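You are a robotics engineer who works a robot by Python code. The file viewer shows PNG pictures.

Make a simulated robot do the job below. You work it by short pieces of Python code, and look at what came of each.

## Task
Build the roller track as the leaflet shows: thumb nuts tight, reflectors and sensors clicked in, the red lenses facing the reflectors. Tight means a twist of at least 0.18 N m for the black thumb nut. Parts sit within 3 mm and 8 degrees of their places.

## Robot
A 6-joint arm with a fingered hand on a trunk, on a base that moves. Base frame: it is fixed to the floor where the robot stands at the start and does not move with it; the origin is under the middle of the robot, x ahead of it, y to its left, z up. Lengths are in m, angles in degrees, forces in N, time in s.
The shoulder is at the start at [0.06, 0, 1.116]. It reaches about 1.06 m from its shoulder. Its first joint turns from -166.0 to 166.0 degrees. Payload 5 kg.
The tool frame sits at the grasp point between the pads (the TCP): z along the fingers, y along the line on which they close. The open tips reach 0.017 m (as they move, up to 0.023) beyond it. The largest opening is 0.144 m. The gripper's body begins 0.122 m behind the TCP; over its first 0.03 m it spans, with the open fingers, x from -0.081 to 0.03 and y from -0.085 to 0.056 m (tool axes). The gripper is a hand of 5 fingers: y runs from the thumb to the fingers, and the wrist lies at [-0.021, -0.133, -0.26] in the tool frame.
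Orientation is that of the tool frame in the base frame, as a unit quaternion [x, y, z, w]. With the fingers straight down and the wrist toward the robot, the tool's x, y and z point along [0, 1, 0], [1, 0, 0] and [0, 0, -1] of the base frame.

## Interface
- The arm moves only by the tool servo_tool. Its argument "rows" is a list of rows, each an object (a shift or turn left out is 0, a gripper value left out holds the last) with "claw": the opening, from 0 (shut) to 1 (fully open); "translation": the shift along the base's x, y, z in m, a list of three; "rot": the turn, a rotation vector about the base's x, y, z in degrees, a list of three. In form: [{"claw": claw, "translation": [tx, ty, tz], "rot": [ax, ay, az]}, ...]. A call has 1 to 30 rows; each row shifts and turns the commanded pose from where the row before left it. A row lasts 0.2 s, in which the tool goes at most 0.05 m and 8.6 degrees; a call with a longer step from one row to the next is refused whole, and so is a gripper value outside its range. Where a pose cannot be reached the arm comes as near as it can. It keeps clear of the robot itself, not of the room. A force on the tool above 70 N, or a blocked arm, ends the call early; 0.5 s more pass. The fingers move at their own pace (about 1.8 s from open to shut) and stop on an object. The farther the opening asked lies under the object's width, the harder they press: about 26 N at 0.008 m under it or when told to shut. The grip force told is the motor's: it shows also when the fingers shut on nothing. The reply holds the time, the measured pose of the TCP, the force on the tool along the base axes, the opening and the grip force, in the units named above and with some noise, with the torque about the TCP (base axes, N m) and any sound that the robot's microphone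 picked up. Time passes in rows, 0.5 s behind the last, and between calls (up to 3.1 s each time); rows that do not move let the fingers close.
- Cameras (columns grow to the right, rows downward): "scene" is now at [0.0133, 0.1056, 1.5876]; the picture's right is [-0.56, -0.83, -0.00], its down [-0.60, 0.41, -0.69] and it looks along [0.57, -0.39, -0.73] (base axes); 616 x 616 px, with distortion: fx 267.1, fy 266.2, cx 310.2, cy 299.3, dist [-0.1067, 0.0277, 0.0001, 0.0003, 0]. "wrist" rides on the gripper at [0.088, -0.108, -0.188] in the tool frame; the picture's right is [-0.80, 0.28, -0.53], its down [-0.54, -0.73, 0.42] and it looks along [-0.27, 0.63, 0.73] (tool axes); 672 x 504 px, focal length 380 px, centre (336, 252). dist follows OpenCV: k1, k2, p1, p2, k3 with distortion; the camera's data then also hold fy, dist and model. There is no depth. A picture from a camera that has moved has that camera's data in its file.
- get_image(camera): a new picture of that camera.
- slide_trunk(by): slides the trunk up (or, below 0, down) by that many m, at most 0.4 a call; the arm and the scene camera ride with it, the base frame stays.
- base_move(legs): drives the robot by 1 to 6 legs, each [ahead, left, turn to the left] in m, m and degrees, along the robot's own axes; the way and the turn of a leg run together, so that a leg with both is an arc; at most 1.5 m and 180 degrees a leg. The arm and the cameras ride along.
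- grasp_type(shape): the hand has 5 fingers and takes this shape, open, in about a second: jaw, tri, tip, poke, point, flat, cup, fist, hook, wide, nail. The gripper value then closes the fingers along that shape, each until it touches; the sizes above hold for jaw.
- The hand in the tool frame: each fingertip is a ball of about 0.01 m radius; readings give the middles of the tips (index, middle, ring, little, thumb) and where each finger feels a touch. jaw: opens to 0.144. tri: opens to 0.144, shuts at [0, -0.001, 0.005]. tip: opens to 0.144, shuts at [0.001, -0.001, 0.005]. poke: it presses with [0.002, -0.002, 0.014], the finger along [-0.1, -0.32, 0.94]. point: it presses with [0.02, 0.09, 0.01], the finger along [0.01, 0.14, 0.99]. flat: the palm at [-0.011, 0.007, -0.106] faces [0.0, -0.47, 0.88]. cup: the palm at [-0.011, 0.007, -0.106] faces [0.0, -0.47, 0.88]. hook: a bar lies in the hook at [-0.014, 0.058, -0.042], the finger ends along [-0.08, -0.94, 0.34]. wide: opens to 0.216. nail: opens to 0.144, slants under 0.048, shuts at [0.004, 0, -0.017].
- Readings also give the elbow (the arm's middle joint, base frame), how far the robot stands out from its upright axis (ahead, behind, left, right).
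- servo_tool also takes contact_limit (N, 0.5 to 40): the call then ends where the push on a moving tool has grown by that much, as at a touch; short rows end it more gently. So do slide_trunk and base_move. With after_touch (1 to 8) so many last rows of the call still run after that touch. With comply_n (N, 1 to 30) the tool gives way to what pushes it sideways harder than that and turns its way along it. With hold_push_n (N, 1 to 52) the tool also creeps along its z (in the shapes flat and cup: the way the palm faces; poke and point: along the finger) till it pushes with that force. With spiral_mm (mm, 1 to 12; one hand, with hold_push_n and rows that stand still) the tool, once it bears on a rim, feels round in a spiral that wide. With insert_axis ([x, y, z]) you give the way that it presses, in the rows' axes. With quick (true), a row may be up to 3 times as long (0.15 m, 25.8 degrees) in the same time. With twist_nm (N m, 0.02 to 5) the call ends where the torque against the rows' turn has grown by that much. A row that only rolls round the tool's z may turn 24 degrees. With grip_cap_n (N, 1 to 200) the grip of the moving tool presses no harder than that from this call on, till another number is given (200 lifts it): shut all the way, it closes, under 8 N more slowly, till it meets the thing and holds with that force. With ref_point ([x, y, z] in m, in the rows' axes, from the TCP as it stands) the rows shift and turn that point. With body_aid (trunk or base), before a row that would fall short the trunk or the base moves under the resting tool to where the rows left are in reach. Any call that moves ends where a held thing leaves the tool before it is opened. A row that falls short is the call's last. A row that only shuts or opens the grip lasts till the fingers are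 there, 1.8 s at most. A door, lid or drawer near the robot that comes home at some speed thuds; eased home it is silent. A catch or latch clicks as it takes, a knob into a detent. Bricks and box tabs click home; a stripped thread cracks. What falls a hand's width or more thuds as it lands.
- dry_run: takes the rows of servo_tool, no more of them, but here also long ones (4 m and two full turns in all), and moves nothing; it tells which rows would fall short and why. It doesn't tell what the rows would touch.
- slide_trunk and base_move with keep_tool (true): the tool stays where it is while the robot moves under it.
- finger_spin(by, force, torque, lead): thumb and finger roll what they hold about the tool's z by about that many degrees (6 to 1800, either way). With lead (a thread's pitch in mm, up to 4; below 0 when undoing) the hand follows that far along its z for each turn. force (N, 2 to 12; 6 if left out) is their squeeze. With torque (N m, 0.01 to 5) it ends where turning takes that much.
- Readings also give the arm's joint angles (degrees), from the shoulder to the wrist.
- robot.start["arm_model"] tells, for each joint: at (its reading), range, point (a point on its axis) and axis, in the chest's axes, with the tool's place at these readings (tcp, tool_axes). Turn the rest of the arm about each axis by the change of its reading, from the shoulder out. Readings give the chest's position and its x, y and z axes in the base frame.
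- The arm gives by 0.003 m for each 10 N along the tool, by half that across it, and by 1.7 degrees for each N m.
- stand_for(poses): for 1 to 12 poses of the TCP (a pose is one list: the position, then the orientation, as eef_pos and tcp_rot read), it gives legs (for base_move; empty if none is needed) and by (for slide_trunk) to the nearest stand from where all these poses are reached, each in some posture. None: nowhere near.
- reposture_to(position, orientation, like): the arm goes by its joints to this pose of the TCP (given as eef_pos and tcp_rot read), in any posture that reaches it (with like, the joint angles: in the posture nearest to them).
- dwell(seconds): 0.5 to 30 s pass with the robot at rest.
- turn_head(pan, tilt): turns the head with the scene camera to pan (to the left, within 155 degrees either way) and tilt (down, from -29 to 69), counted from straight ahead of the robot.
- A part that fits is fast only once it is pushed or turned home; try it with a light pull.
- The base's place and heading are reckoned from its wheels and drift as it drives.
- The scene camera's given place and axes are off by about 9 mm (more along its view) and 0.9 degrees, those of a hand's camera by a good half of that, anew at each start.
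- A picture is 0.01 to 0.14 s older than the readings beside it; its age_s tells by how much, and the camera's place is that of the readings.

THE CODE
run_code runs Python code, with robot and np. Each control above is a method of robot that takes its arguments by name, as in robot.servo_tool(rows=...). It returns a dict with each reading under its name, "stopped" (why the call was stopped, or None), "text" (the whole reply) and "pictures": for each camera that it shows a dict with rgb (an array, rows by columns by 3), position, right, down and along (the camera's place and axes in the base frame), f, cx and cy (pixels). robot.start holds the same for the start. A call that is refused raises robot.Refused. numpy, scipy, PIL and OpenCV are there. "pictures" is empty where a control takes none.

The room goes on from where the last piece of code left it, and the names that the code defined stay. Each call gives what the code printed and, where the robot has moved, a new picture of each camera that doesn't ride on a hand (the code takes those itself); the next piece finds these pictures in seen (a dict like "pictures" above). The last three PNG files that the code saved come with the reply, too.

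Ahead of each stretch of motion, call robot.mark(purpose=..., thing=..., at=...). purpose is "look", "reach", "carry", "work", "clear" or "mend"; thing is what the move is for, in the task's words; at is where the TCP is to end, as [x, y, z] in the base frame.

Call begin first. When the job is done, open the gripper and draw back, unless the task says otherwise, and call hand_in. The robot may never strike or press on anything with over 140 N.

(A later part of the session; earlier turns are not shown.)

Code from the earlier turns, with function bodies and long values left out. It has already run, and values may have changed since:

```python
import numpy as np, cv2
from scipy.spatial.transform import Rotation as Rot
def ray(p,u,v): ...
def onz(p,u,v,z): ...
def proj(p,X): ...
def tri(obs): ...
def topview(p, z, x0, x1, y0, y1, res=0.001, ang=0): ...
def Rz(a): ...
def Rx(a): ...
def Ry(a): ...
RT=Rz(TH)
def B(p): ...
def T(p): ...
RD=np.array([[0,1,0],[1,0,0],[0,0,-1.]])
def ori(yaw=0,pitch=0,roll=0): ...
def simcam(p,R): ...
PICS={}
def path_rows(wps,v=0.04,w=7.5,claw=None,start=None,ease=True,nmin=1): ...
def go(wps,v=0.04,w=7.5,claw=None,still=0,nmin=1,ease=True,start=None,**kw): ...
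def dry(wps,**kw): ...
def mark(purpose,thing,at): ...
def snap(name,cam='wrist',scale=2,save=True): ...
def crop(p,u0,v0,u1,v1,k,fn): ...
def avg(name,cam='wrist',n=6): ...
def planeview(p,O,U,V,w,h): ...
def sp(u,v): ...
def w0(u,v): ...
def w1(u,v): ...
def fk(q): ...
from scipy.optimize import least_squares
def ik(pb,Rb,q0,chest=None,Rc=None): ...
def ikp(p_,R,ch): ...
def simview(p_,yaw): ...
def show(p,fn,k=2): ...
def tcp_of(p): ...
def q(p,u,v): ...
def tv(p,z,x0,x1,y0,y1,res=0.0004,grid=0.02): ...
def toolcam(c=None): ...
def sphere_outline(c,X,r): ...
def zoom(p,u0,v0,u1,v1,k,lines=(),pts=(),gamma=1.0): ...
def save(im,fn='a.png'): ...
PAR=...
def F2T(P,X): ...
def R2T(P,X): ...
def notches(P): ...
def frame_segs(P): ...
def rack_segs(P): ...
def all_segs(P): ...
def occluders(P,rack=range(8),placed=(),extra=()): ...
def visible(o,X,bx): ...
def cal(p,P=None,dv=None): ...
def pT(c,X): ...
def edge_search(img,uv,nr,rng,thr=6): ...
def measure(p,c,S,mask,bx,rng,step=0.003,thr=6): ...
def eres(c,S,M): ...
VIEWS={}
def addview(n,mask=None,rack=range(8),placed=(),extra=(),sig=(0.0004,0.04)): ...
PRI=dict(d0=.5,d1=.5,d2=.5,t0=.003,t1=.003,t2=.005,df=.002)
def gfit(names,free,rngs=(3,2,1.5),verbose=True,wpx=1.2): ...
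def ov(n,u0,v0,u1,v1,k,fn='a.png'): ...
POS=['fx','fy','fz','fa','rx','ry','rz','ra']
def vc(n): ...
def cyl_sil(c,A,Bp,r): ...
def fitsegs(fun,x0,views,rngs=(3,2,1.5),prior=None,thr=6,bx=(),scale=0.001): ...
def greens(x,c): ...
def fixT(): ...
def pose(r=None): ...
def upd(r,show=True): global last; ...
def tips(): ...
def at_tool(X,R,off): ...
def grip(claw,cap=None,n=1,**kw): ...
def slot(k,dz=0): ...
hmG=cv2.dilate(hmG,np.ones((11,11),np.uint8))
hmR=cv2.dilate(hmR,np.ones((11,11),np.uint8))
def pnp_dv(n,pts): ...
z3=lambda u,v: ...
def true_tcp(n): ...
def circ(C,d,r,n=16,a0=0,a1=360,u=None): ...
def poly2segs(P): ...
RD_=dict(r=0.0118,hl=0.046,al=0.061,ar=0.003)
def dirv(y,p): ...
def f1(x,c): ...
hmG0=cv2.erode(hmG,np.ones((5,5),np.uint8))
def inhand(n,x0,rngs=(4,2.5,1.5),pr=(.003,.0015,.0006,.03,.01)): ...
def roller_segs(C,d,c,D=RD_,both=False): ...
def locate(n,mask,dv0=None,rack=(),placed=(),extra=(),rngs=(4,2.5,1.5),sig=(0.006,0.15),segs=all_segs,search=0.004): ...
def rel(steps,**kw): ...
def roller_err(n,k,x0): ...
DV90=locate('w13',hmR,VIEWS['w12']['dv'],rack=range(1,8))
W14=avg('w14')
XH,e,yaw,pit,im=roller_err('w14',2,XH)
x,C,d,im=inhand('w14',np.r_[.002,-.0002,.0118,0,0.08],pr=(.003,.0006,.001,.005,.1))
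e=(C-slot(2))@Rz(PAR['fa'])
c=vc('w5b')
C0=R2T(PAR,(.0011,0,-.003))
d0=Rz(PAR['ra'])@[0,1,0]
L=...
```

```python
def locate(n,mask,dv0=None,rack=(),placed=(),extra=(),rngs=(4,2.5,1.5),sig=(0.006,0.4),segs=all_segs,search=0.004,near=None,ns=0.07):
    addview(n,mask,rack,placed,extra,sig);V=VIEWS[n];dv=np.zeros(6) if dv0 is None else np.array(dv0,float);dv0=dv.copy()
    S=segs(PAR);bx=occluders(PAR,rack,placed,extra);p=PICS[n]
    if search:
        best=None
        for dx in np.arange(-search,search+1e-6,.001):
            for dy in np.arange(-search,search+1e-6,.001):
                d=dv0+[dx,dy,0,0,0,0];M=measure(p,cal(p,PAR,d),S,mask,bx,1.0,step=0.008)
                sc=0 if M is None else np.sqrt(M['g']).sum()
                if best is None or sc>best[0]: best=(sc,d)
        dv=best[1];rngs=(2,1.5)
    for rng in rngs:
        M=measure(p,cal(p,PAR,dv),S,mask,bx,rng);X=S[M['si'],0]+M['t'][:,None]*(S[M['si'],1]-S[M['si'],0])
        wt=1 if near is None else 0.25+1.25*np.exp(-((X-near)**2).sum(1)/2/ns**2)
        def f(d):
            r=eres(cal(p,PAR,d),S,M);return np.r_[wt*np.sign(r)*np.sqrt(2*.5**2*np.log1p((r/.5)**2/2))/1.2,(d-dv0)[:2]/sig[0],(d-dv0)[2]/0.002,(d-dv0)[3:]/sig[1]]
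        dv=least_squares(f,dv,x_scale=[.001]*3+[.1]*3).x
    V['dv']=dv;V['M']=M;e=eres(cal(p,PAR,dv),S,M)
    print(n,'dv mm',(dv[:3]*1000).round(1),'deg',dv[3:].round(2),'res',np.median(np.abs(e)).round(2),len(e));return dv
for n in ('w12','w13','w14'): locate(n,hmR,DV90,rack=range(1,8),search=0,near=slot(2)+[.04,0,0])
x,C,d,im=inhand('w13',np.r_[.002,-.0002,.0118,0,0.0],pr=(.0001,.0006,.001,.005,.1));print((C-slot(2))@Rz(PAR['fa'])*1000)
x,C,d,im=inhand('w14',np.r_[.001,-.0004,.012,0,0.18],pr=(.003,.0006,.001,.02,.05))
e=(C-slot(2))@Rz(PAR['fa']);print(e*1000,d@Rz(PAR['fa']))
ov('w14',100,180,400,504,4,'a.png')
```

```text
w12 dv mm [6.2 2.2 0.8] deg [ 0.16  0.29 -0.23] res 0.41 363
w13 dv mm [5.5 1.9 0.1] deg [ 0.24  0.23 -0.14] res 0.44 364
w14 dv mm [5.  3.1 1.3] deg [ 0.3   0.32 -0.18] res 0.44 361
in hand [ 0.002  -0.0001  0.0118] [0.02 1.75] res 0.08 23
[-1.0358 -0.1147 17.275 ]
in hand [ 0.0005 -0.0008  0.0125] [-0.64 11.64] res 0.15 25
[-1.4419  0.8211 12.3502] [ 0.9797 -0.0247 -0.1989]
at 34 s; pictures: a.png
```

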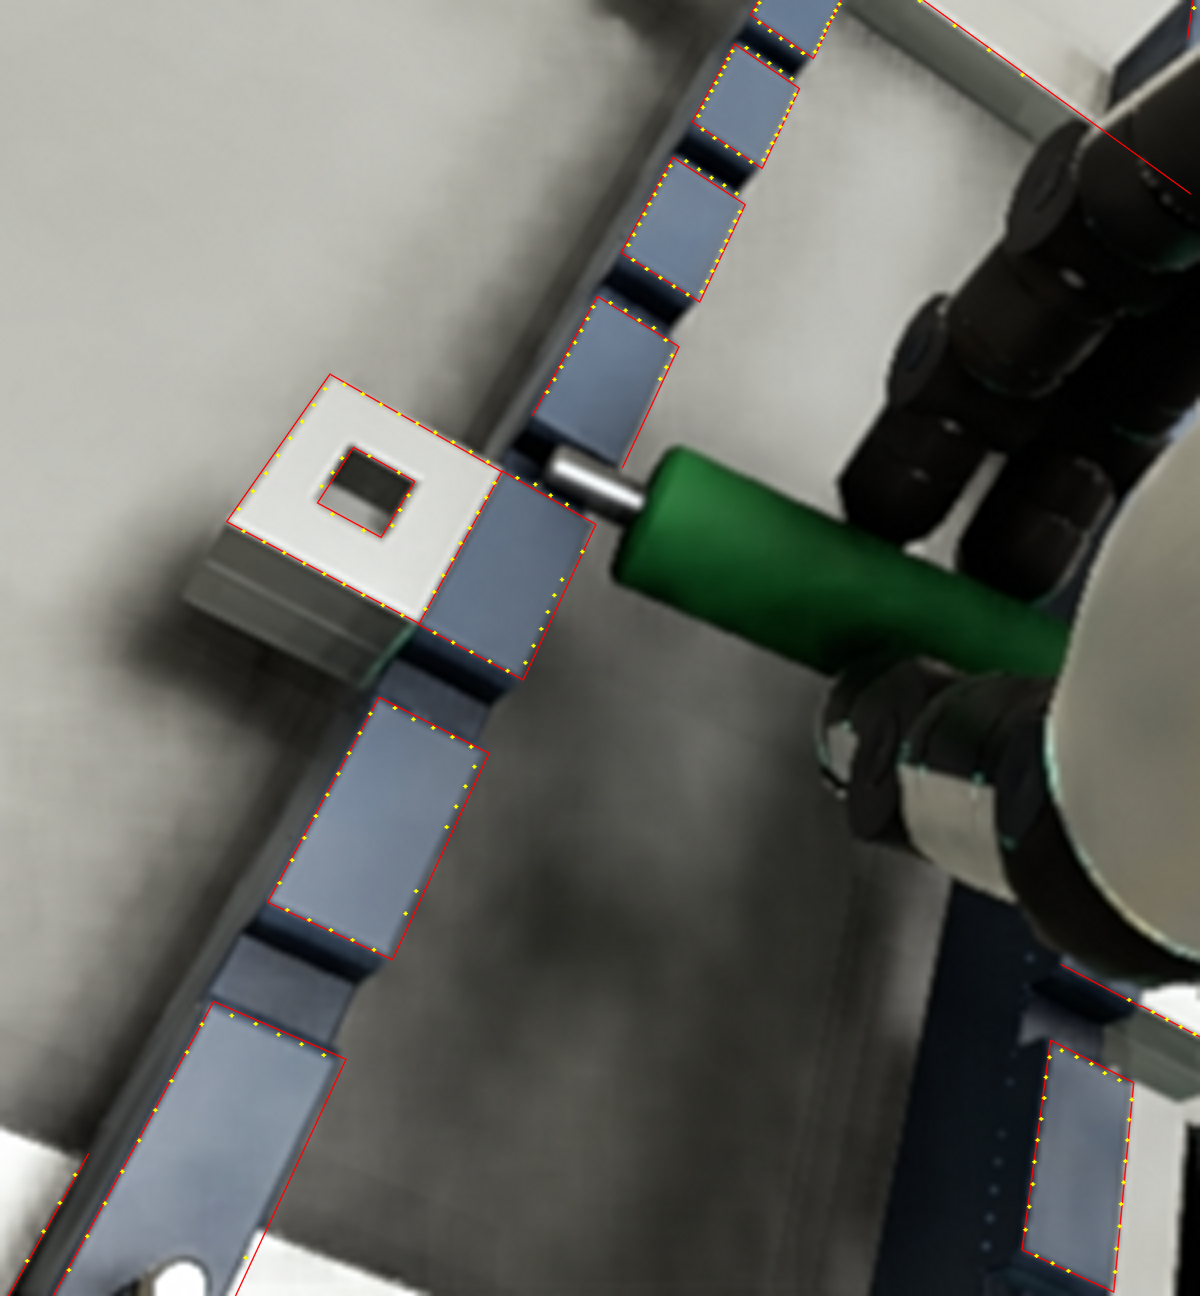

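```python
PAR['so']=0.092
rel([(np.array([.0024,-.0005,-0.001]),None),(np.array([.0024,-.0005,-0.004]),None),(np.array([.0018,-.0005,-0.013]),None)],v=0.002,contact_limit=4)
W15=avg('w15');locate('w15',hmR,DV90,rack=range(1,8),search=0,near=slot(2)+[.04,0,0])
x,C,d,im=inhand('w15',np.r_[.001,-.0004,.012,0,0.03],rngs=(8,4,2),pr=(.003,.0006,.001,.02,.1))
e=(C-slot(2))@Rz(PAR['fa']);print(e*1000,d@Rz(PAR['fa']));save(zoom(W15,190,230,420,480,5,gamma=.7))
```

```text
t=35.9 T=[ 0.6061 -0.0971  0.9112] ypr=[-90.66  -9.86   0.5 ] F=[-0.3  1.6  1.2] tq=[ 0.03  0.02 -0.01] w=0.018 gf=5.1 stop=stopped in row 7: the force on the tool changed by as much as was asked; the commanded pose now lies on the row's line, as far along as the tool got
    touch: [[0.0126, 0.0084, 0.0083], [-0.0131, 0.0093, 0.0088], -, -, [0.0, -0.0121, 0.0072]] | stopped in row 7: the force on the tool changed by as much as was asked; the commanded pose now lies on the row's line, as far along as the tool got
w15 dv mm [5.1 1.8 1. ] deg [ 0.21  0.31 -0.08] res 0.48 354
in hand [ 0.0017 -0.0012  0.0131] [-0.45  7.28] res 0.42 25
[2.0554 1.0909 5.176 ] [ 0.9923 -0.0153 -0.1233]
at 36 s; pictures: scene, a.png
```

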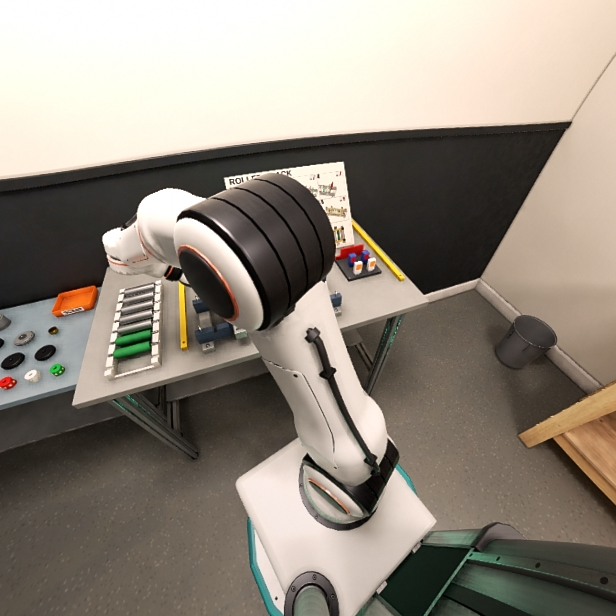

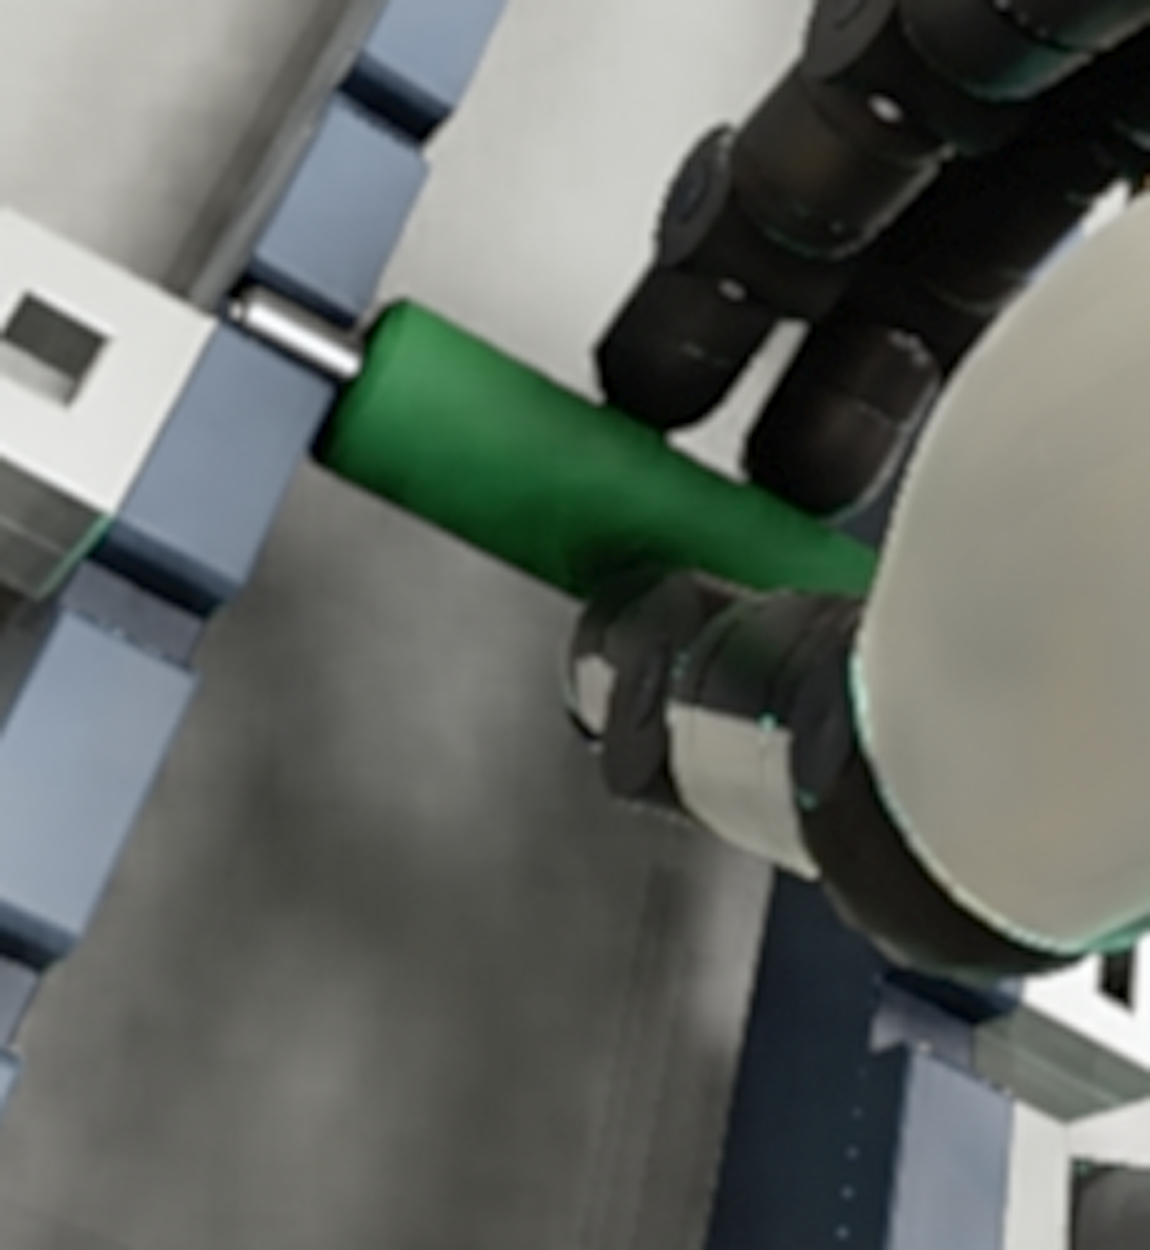

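```python
def seat_overlay(n,k,box=(190,250,400,400),z=6):
    c=vc(n);C=slot(k);d=Rz(PAR['fa'])@[1,0,0]
    L=[pT(c,s) for s in cyl_sil(c,C-d*.046,C+d*.046,.0116)]+[(pT(c,s),(255,255,0)) for s in cyl_sil(c,C+d*.046,C+d*.061,.003)]+[pT(c,circ(C+d*.046,d,.0116,30))]
    return zoom(PICS[n],*box,z,L,gamma=.6)
save(seat_overlay('w15',2))
f=lambda x,c:roller_segs(slot(2)+Rz(PAR['fa'])@np.array([x[0],x[1],x[2]]),Rz(PAR['fa'])@dirv(x[3],x[4]),c)
print(fitsegs(f,[.001,0,.002,0,-.02],[('w15',hmG0)],rngs=(5,3,1.5),prior=[.003,.001,.005,.01,.1],thr=4)[:3])
```

```text
(array([ 0.0024,  0.0002,  0.0022,  0.0008, -0.0496]), np.float64(0.10458853096205695), 26)
at 36 s; pictures: a.png
```

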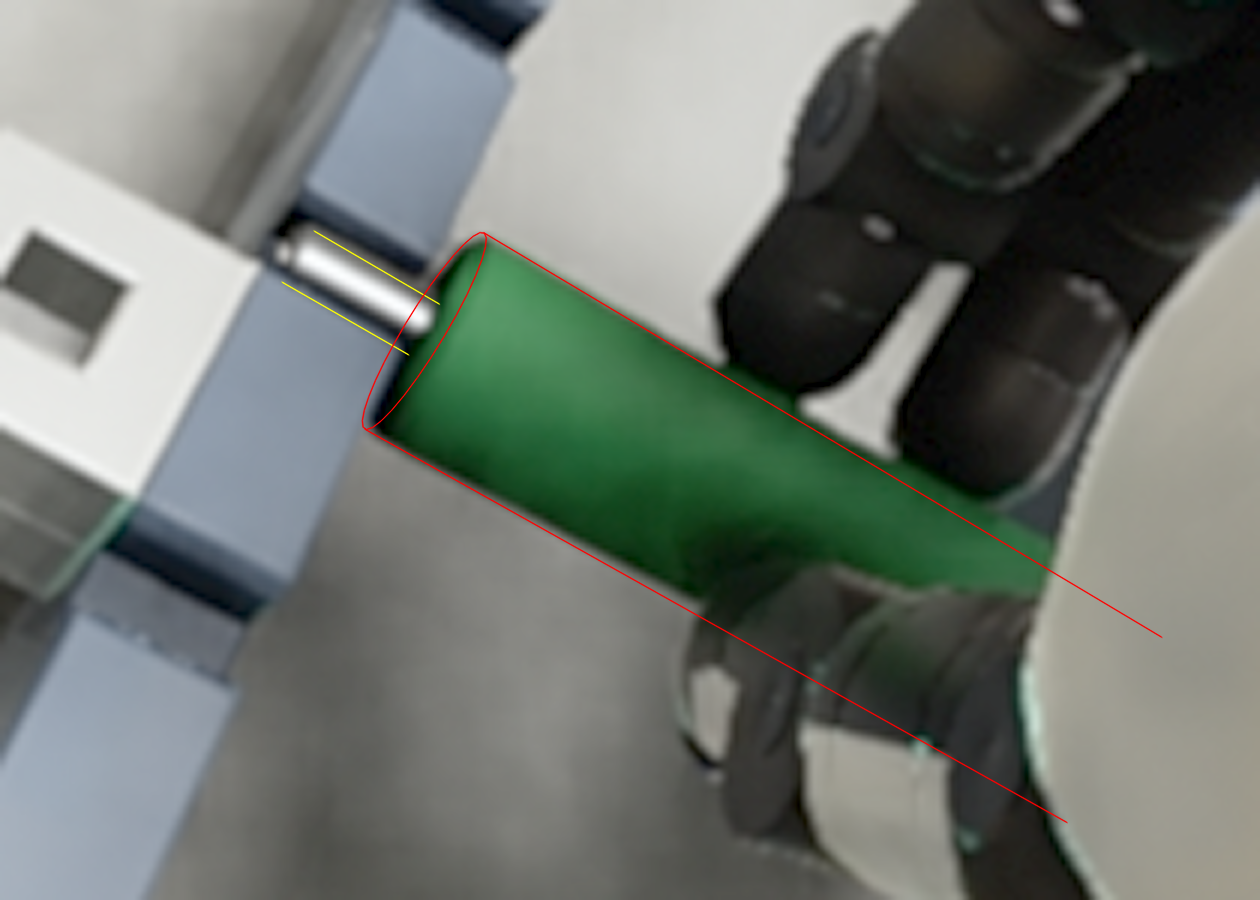

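```python
rel([(np.array([-.0003,.0013,-0.0018]),None)],v=0.001,contact_limit=4)
W16=avg('w16');locate('w16',hmR,DV90,rack=range(1,8),search=0,near=slot(2)+[.04,0,0])
save(seat_overlay('w16',2))
print(fitsegs(f,[.001,0,.001,0,-.02],[('w16',hmG0)],rngs=(5,3,1.5),prior=[.003,.001,.005,.01,.1],thr=4)[:3])
```

```text
t=36.8 T=[ 0.6051 -0.097   0.9096] ypr=[-90.64  -9.9    0.39] F=[-0.3  1.9 -0.1] tq=[ 0.01 -0.02  0.01] w=0.0172 gf=4.7 stop=None
    touch: [[0.0115, 0.0093, 0.0087], [-0.0131, 0.0091, 0.0079], -, -, [0.0, -0.0117, 0.0098]]
w16 dv mm [5.3 2.2 1.1] deg [ 0.25  0.2  -0.13] res 0.47 349
(array([ 0.0027,  0.0003, -0.0004, -0.0001, -0.0049]), np.float64(0.12560835563148606), 27)
at 37 s; pictures: scene, a.png
```

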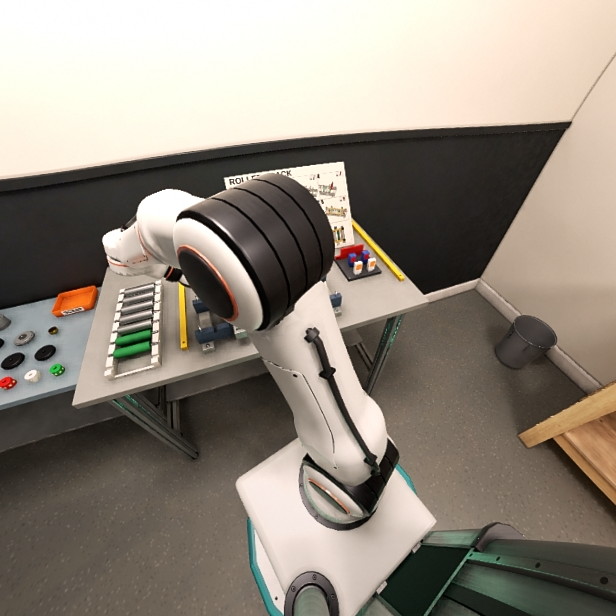

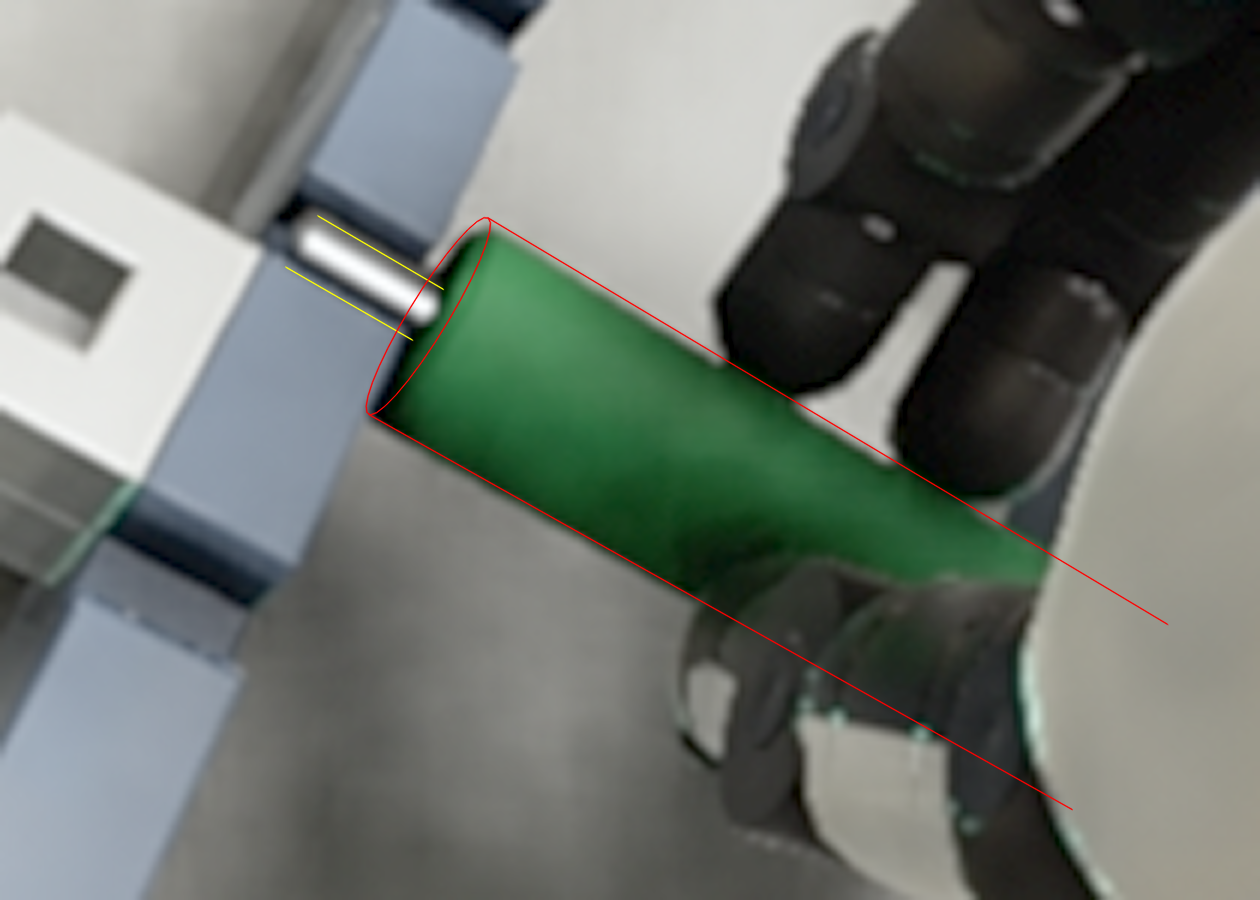

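```python
locate('w9',hmG,np.zeros(6),rack=range(8),search=0,near=R2T(PAR,(0,.04,0)))
p,R=true_tcp('w9');print('roller 1 in tool at w9',(R2T(PAR,(.0011,.0005,-.003))-p)@R)
PLACED=[2];RACK=list(range(1,8))
def rk(k): return R2T(PAR,(k*.04+.0007,0,-.003))
def release_and_fetch(k,tilt=-15,claw=0.17,off=(0,0.002,0.010),thing='green roller',up=0.022):
    p,R=pose();p=T(p);mark('clear',thing,p+[0,0,.03])
    grip(claw)
    Rg=ori(PAR['ra'],tilt);pg=at_tool(rk(k),Rg,off);hov=pg+[0,0,up]
    p,R=pose();p=T(p);z=0.965
    a=p+[0,0,.025];a[2]=max(a[2],0.94);m=(p+hov)/2;m[2]=z;b=hov+[0,-.02,0];b[2]=0.94
    wps=[(a,None),(m,ori(-45,(tilt-10)/2)),(b,ori(-4,tilt)),(hov,Rg)]
    r=robot.dry_run(rows=path_rows(wps)[:30])
    if 'would fall short' in r['text']: print(r['text']);return
    mark('reach',thing,pg);go(wps);print(tips())
release_and_fetch(1)
W17=avg('w17');show(W17,'a.png')
```

```text
w9 dv mm [-1.7 -0.7 -0.1] deg [ 0.05 -0.22  0.1 ] res 0.34 253
roller 1 in tool at w9 [0.002  0.0022 0.0132]
t=38.1 T=[ 0.6051 -0.0973  0.9098] ypr=[-90.64  -9.91   0.39] F=[-0.1  0.2  0.2] tq=[ 0.01 -0.02  0.  ] w=0.0249 gf=0.0 stop=None
    mean force: [-0.03, 0.52, 0.14]
t=42.4 T=[0.5849 0.2035 0.8938] ypr=[ -0.71 -14.82   0.1 ] F=[-0.3 -0.1  0. ] tq=[0.01 0.   0.04] w=0.0249 gf=0.1 stop=None
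[[ 0.0118  0.0218  0.0066]
 [-0.0134  0.0213  0.0052]
 [ 0.0006 -0.0235  0.0038]]
at 42 s; pictures: scene, a.png
```

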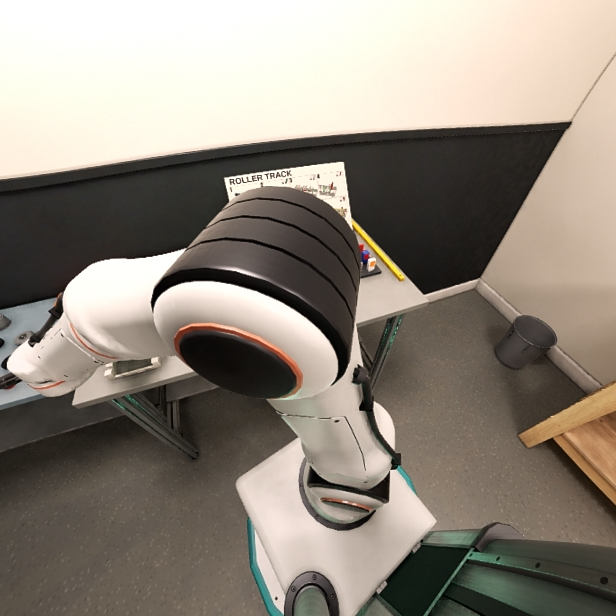

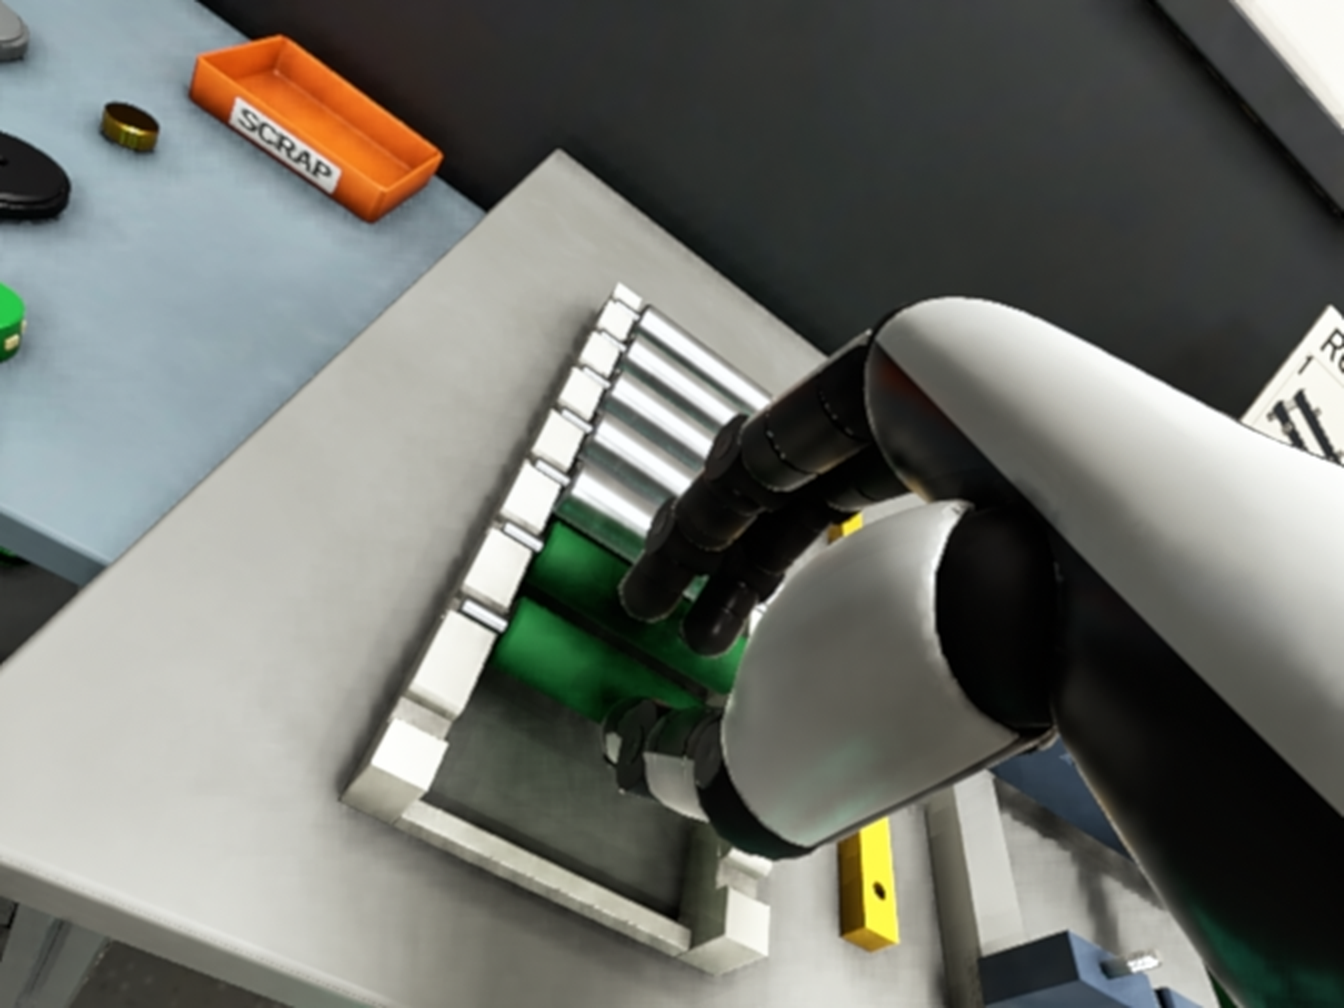

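```python
def rack_roller(n,k,mask=None):
    f=lambda x,c:np.vstack([cyl_sil(c,*R2T(PAR,[(k*.04+x[0],y0,-.003),(k*.04+x[0],y0+.044,-.003)]),.0116) for y0 in(-.044,0)])
    x,e,m,_=fitsegs(f,[.0007],[(n,hmG if mask is None else mask)],rngs=(2.5,1.5),prior=[.001],thr=4)
    print('roller x in notch mm',(x*1000).round(1),round(e,2),m);return R2T(PAR,(k*.04+x[0],0.0003,-.003))
DVR=np.zeros(6)
def pick_roller(name,k,tilt=-15,off=(0,0.0015,0.0103),cap=10,thing='green roller',usefit=True,lim=5):
    global DVR,XH
    DVR=locate(name,hmG,DVR*.5,rack=RACK,placed=PLACED,search=0.002,near=R2T(PAR,(k*.04,.03,0)),sig=(0.002,0.12))
    C=rack_roller(name,k) if usefit else rk(k)
    p,R=true_tcp(name);Rg=RT.T@ori(PAR['ra'],tilt);pg=C-Rg@np.array(off);d=pg-p;rv=np.degrees(Rot.from_matrix(Rg@R.T).as_rotvec())
    print('shift mm',(d*1000).round(1),'rot',rv.round(2))
    mark('reach',thing,pg)
    rel([(d*[1,1,0]+[0,0,d[2]+0.011],rv),(d,rv)],v=0.005,contact_limit=lim)
    g=avg(name+'g',n=3);locate(name+'g',hmG,DVR,rack=RACK,placed=PLACED,search=0,near=R2T(PAR,(k*.04,.03,0)),sig=(0.002,0.12))
    p,R=true_tcp(name+'g');o=(C-p)@R;print('axis in tool',o);return o
o=pick_roller('w17',1)
if o[2]<0.013:
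    grip(0,10);print(tips())
    W18=avg('w18');locate('w18',hmG,DVR,rack=RACK,placed=PLACED,search=0,near=rk(1)+[0,.03,0],sig=(0.002,0.12))
    p,R=true_tcp('w18');XH=np.r_[(rack_roller('w18',1)-p)@R,0,0];print(XH)
    save(zoom(W18,190,230,420,430,5,gamma=.7))
```

```text
w17 dv mm [-1.1 -0.2 -2.3] deg [0.03 0.01 0.03] res 0.26 258
roller x in notch mm [1.7] 0.14 17
shift mm [ -0.2   0.1 -20.4] rot [-0.14 -0.19  0.12]
t=44.1 T=[0.5842 0.2047 0.8736] ypr=[ -0.64 -15.21  -0.14] F=[ 0.5 -0.1  0.8] tq=[-0.01 -0.02 -0.03] w=0.0247 gf=0.1 stop=None
    touch: [-, [-0.0118, 0.0293, 0.0098], -, -, -]
w17g dv mm [-1.1 -0.6 -1.4] deg [ 0.07 -0.04  0.05] res 0.26 257
axis in tool [-0.0008  0.0013  0.0117]
t=45.3 T=[0.5846 0.2045 0.8735] ypr=[ -0.69 -15.2   -0.17] F=[2.2 0.8 1.8] tq=[-0.   -0.02 -0.03] w=0.0188 gf=10.2 stop=None
    mean force: [0.7, -0.59, 1.49] | touch: [[0.0128, 0.0108, 0.0067], [-0.0118, 0.0115, 0.0066], -, -, [0.0005, -0.0126, 0.0059]]
[[ 0.0131  0.0191  0.0057]
 [-0.0117  0.0197  0.0048]
 [ 0.0003 -0.0209  0.0043]]
w18 dv mm [-1.1 -0.6 -1.1] deg [ 0.08 -0.06  0.06] res 0.28 253
roller x in notch mm [0.3] 0.18 8
[-0.0006 -0.0004  0.0112  0.      0.    ]
at 45 s; pictures: scene, a.png
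```

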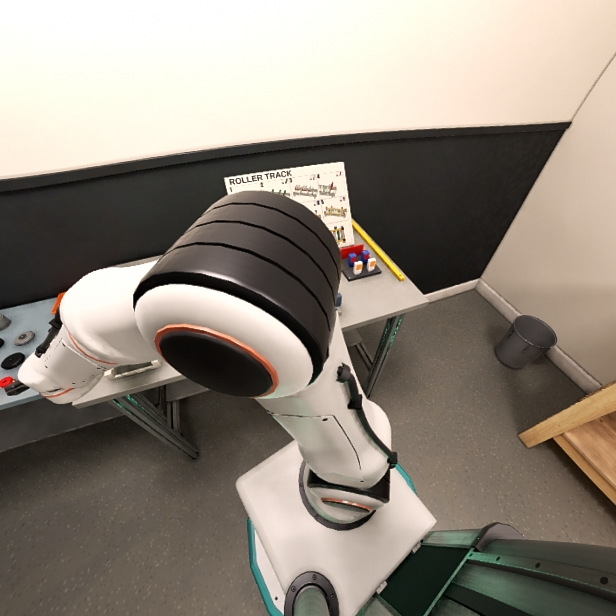

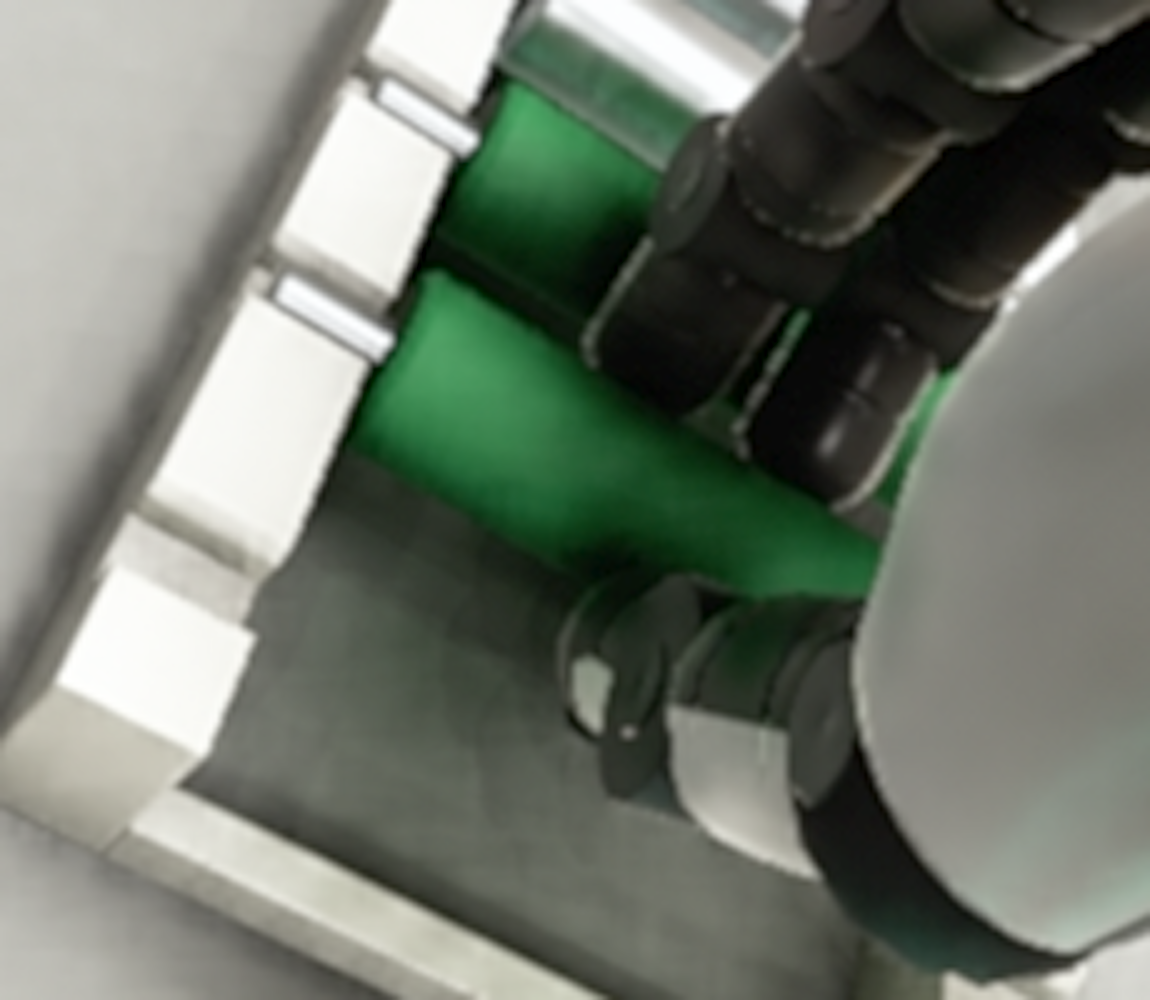

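```python
PAR.update(ra_=0.048,rb_=0.064)
def rack_segs(P):
    S=[];ed=[-P['re']]+[e for k in range(8) for e in (k*P['pitch']-P['rwn'],k*P['pitch']+P['rwn'])]+[7*P['pitch']+P['re']]
    for s in (-1,1):
        for k in range(9):
            x0,x1=ed[2*k],ed[2*k+1];a,b=s*P['ra_'],s*P['rb_']
            S+=[((x0,a,0),(x1,a,0)),((x0,b,0),(x1,b,0)),((x0,a,0),(x0,b,0)),((x1,a,0),(x1,b,0))]
    return R2T(P,S)
for n in ('w3','w4','w5b','w6','w7','w10','w11','w17','w18'): VIEWS[n]['sig']=(0.0008,0.08)
for n in ('w12','w13','w16'): VIEWS[n]['sig']=(0.01,0.25)
NM=['w0','w3','w4','w5b','w6','w10','w11','w12','w13','w16','w17','w18']
gfit(NM,POS+['a','b','ra_','rb_','wn','rwn','re','so','hx','hbx','hby','cx','d0','d1','d2','df'],(1.5,))
tc=toolcam();X=np.array([0,0.05,0.005]);print('tip shift px',proj(cal(tc),X)-proj(tc,X))
for n,k in (('w10',0),('w18',1)):
    locate(n,hmG,VIEWS[n]['dv'],rack=range(k,8),search=0,near=rk(k)+[0,.03,0],sig=(0.002,0.12))
    p,R=true_tcp(n);print(n,(rack_roller(n,k)-[0,.0003,0]-p)@R)
for n in ('w12','w13','w16'):
    locate(n,hmR,VIEWS[n]['dv'],search=0,near=slot(2)+[.04,0,0],sig=(0.006,0.2));p,R=true_tcp(n);print(p-T(PICS[n]['tcp'][0]),(p-slot(2)))
```

```text
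fx=0.6076(0.0007) fy=-0.1680(0.0005) fz=0.8966(0.0005) fa=-0.7149(0.0965) rx=0.5461(0.0005) ry=0.2025(0.0004) rz=0.8629(0.0005) ra=-0.7044(0.0973) a=0.0480(0.0001) b=0.0639(0.0001) ra_=0.0485(0.0001) rb_=0.0652(0.0001) wn=0.0058(0.0001) rwn=0.0045(0.0001) re=0.0191(0.0002) so=0.0919(0.0001) hx=0.0791(0.0001) hbx=0.0051(0.0002) hby=0.0053(0.0002) cx=0.0840(0.0001) d0=-0.6818(0.0760) d1=-0.3331(0.0649) d2=0.3130(0.0752) df=0.0005(0.0014)
w0 1042 med 0.18 dv mm [0.56 0.95 0.82] deg [0.019 0.058 0.014]
w3 503 med 0.2 dv mm [-0.62 -0.62  0.46] deg [-0.065  0.01   0.048]
w4 623 med 0.15 dv mm [0.64 0.53 0.2 ] deg [-0.021 -0.013 -0.01 ]
w5b 519 med 0.16 dv mm [1.06 0.6  0.47] deg [ 0.045 -0.055 -0.03 ]
w6 275 med 0.13 dv mm [ 0.66 -0.51 -0.01] deg [ 0.007 -0.033  0.037]
w10 242 med 0.16 dv mm [-0.18  0.4   0.15] deg [-0.005  0.043 -0.008]
w11 323 med 0.13 dv mm [ 0.13 -0.98  0.4 ] deg [-0.039 -0.009 -0.022]
w12 356 med 0.23 dv mm [4.15 1.02 0.14] deg [-0.208  0.026 -0.127]
w13 359 med 0.24 dv mm [ 3.66  0.74 -0.89] deg [-0.179  0.003 -0.054]
w16 350 med 0.23 dv mm [3.44 1.01 0.86] deg [-0.086 -0.071 -0.034]
w17 246 med 0.15 dv mm [-1.2   0.38 -1.21] deg [ 0.052  0.075 -0.004]
w18 237 med 0.15 dv mm [-0.59  0.11 -0.52] deg [0.034 0.037 0.01 ]
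tip shift px [[-0.6839 -3.1775]]
w10 dv mm [-0.8  0.6  0.8] deg [-0.    0.03 -0.01] res 0.17 246
roller x in notch mm [0.7] 0.27 7
w10 [-0.0007  0.0005  0.0142]
w18 dv mm [-1.1  0.  -0.1] deg [0.06 0.02 0.04] res 0.14 260
roller x in notch mm [0.9] 0.33 9
w18 [-0.0027 -0.0002  0.0138]
w12 dv mm [3.7 0.8 0.2] deg [-0.15 -0.02 -0.08] res 0.33 356
[0.0036 0.0005 0.0005] [0.0035 0.0019 0.044 ]
w13 dv mm [ 3.2  0.5 -0.8] deg [-0.11 -0.05  0.  ] res 0.38 354
[ 0.0034  0.0002 -0.0006] [-0.0028  0.0006  0.0287]
w16 dv mm [3.  0.8 1.1] deg [ 0.01 -0.14  0.02] res 0.34 341
[0.0034 0.0008 0.0009] [0.0001 0.0018 0.0169]
at 45 s; pictures: none, as the robot has not moved
```

```python
def true_tcp(n,P=None,dv=None):
    P=P or PAR;c=cal(PICS[n],P,VIEWS[n]['dv'] if dv is None else dv);ct=cal(toolcam(),P)
    Rc=np.array([c['right'],c['down'],c['along']]).T;Rt=np.array([ct['right'],ct['down'],ct['along']]).T
    R=Rc@Rt.T;return T(c['position']-R@ct['position']),RT.T@R
TOUCH=[('w10',0,0.0007,(0.0,0.0107)),('w18',1,0.0008,(-0.0005,0.0095))]
def hook(P,dvs):
    tc=toolcam();X=np.array([0,0.05,0.005]);out=list(((proj(cal(tc,P),X)-proj(tc,X))[0]-[-.6,-.6])/0.7)
    for n,k,dx,yz in TOUCH:
        if n in dvs:
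            p,R=true_tcp(n,P,dvs[n]);out+=list((((R2T(P,(k*.04+dx,0,-.003))-p)@R)[1:]-yz)/0.0007)
    return out
def gfit(names,free,rngs=(3,2,1.5),verbose=True,wpx=1.2,segs=None):
    segs=segs or all_segs
    for rng in rngs:
        S=segs(PAR);Ms={}
        for n in names:
            V=VIEWS[n];Ms[n]=measure(PICS[n],cal(PICS[n],PAR,V['dv']),S,V['mask'],occluders(PAR,V['rack'],V['placed'],V['extra']),rng)
        sc=np.array([.1 if k in('fa','ra','d0','d1','d2') else .001 for k in free]+[.001,.001,.001,.1,.1,.1]*len(names))
        x0=np.r_[[PAR[k] for k in free],np.concatenate([VIEWS[n]['dv'] for n in names])]
        def f(x,split=False):
            P=dict(PAR);P.update(zip(free,x));S=segs(P);out=[];pr=[];dvs={}
            for i,n in enumerate(names):
                dv=x[len(free)+6*i:len(free)+6*i+6];dvs[n]=dv;r=eres(cal(PICS[n],P,dv),S,Ms[n])
                out.append(r if split else np.sign(r)*np.sqrt(2*.35**2*np.log1p((r/.35)**2/2))/wpx);s_=VIEWS[n]['sig'];pr+=list(dv[:3]/s_[0])+list(dv[3:]/s_[1])
            if split: print('hook',np.round(hook(P,dvs),1));return out
            return np.r_[np.concatenate(out),pr,[P[k]/PRI[k] for k in PRI],hook(P,dvs)]
        r=least_squares(f,x0,x_scale=sc,max_nfev=25);PAR.update(zip(free,r.x))
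        for i,n in enumerate(names): VIEWS[n]['dv']=r.x[len(free)+6*i:len(free)+6*i+6].copy();VIEWS[n]['M']=Ms[n]
    if verbose:
        sd=np.sqrt(np.diag(np.linalg.pinv(r.jac.T@r.jac)))
        print(' '.join(f'{k}={PAR[k]:.4f}({s_:.4f})' for k,s_ in zip(free,sd)))
        for n,e in zip(names,f(r.x,True)): print(n,len(e),'med',np.median(np.abs(e)).round(2),'dv mm',(VIEWS[n]['dv'][:3]*1000).round(2),'deg',VIEWS[n]['dv'][3:].round(3))
PAR['df']=0
for n in NM: VIEWS[n]['sig']=(0.0008,0.08)
VIEWS['w0']['sig']=(0.003,0.2)
gfit(NM,POS+['d0','d1','d2','t0','t1','t2'],(1.5,1.5))
print(cal(toolcam())['position'])
for n,k in (('w10',0),('w18',1)):
    p,R=true_tcp(n);print(n,(rack_roller(n,k)-[0,.0003,0]-p)@R)
for n in ('w12','w13','w16'):
    p,R=true_tcp(n);print(p-T(PICS[n]['tcp'][0]),(p-slot(2)))
```

```text
fx=0.6062(0.0004) fy=-0.1663(0.0004) fz=0.9001(0.0005) fa=-0.6787(0.0898) rx=0.5447(0.0005) ry=0.2044(0.0004) rz=0.8662(0.0005) ra=-0.6970(0.0901) d0=-0.6127(0.0628) d1=-0.2901(0.0608) d2=0.3220(0.0690) t0=0.0018(0.0004) t1=-0.0029(0.0004) t2=-0.0092(0.0005)
hook [-0.7 -0.3 -0.9 -0.6 -1.3  0.5]
w0 1020 med 0.18 dv mm [0.99 1.   0.69] deg [-0.01   0.135  0.013]
w3 478 med 0.21 dv mm [-0.83 -0.89  0.14] deg [-0.082  0.035  0.061]
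w4 608 med 0.16 dv mm [ 0.45  0.23 -0.08] deg [-0.033  0.037  0.002]
w5b 510 med 0.17 dv mm [0.75 0.5  0.14] deg [ 0.027 -0.03  -0.035]
w6 283 med 0.15 dv mm [ 0.26 -0.61 -0.2 ] deg [-0.001 -0.005  0.036]
w10 246 med 0.18 dv mm [-0.38  0.28  0.46] deg [-0.006  0.034  0.005]
w11 326 med 0.14 dv mm [ 0.26 -1.11  0.36] deg [-0.045 -0.003 -0.023]
w12 353 med 0.34 dv mm [0.34 0.41 0.35] deg [-0.047 -0.017 -0.074]
w13 347 med 0.25 dv mm [ 0.11  0.33 -0.45] deg [-0.025 -0.019 -0.033]
w16 338 med 0.26 dv mm [0.14 0.63 0.63] deg [-0.017 -0.007 -0.011]
w17 269 med 0.15 dv mm [-0.89  0.23 -1.08] deg [0.049 0.056 0.002]
w18 259 med 0.16 dv mm [-0.28 -0.06 -0.32] deg [0.035 0.019 0.018]
[ 0.0906 -0.1111 -0.198 ]
roller x in notch mm [0.7] 0.26 7
w10 [ 0.0014 -0.0007  0.0103]
roller x in notch mm [0.8] 0.31 9
w18 [-0.0007 -0.0014  0.0098]
[0.0002 0.0004 0.0004] [0.0015 0.0002 0.0404]
[ 0.0001  0.0003 -0.0004] [-0.0047 -0.001   0.0254]
[0.0001 0.0006 0.0007] [-0.0018 -0.      0.0132]
at 45 s; pictures: none, as the robot has not moved
```

```python
def carry_roller(name,k,XH,tilt=-12,thing='green roller',dz=0.019):
    Rp=ori(PAR['fa']-90,tilt);hov=at_tool(slot(k,dz),Rp,XH[:3]);p,R=pose();p=T(p)
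    pit=Rot.from_matrix(RT.T@R@RD.T).as_euler('ZYX',degrees=True)[1]
    z=0.965;a=p+[0,0,.02];b=p+[0,-.012,0];b[2]=0.935;m=b*.55+hov*.45;m[2]=z;c_=hov*.9+b*.1;c_[2]=0.957
    wps=[(a,None),(b,ori(-6,pit)),(m,ori(-48,(pit+tilt)/2)),(c_,ori(-86,tilt)),(hov,Rp)]
    rows=path_rows([wps[0]],v=0.007,ease=False);st=(B(a),R)
    rows+=path_rows(wps[1:],start=st)
    r=robot.dry_run(rows=rows[:30])
    if 'would fall short' in r['text']: print(r['text']);return
    mark('carry',thing,at_tool(slot(k),Rp,XH[:3]))
    upd(robot.servo_tool(rows=rows))
    return check_roller(name,k,XH)
def check_roller(name,k,XH):
    avg(name,n=4);locate(name,hmR,np.zeros(6),rack=RACK,placed=PLACED,search=0.002,near=slot(k)+[.04,0,0],sig=(0.001,0.1))
    p,R=true_tcp(name)
    f=lambda x,c:np.vstack([cyl_sil(c,p+R@x[:3]+R@dirv(x[3],x[4])*a,p+R@x[:3]+R@dirv(x[3],x[4])*(a+.043),.0116) for a in(-.043,0)])
    x,e,m,Ms=fitsegs(f,XH,[(name,hmG0)],rngs=(4,2,1.5),prior=[1e-5,.0008,.0008,.01,.01],thr=4)
    C=p+R@x[:3];d=R@dirv(x[3],x[4]);err=(C-slot(k))@Rz(PAR['fa']);dd=d@Rz(PAR['fa']);yaw=np.degrees(np.arctan2(dd[1],dd[0]));pit=-np.degrees(np.arcsin(dd[2]))
    print('in hand',x[:3],np.degrees(x[3:]).round(2),round(e,2),m,'| roller-seat mm',(err*1000).round(1),'yaw',round(yaw,2),'pitch',round(pit,2))
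    c=vc(name);L=[pT(c,s) for s in f(x,c)]+[(pT(c,circ(C+d*.0455,d,.0116,30)),(255,255,0)),(pT(c,circ(C+d*.061,d,.003,20)),(255,255,0))]
    S=all_segs(PAR)[np.unique(VIEWS[name]['M']['si'])];L+=[(pT(c,s),(0,255,255)) for s in S]
    save(zoom(PICS[name],190,230,400,400,6,L,gamma=.7));return err,yaw,pit
XH=np.array([-0.0007,-0.001,0.0098,0,0]);RACK=list(range(2,8))
res=carry_roller('w19',5,XH)
```

```text
t=49.9 T=[ 0.6037 -0.2162  0.9238] ypr=[-90.69 -11.98   0.3 ] F=[ 1.9  0.3 -0.3] tq=[-0.   -0.03  0.  ] w=0.017 gf=9.8 stop=None
    touch: [[0.0127, 0.0099, 0.0076], [-0.012, 0.0111, 0.0078], -, -, [0.0001, -0.0121, 0.007]]
w19 dv mm [-0.5  0.3  0.6] deg [0.03 0.03 0.01] res 0.27 216
in hand [-0.0007 -0.0017  0.01  ] [-0.08  0.  ] 0.22 15 | roller-seat mm [-3.2 -0.  17.2] yaw 0.13 pitch -0.24
at 50 s; pictures: scene, a.png
```

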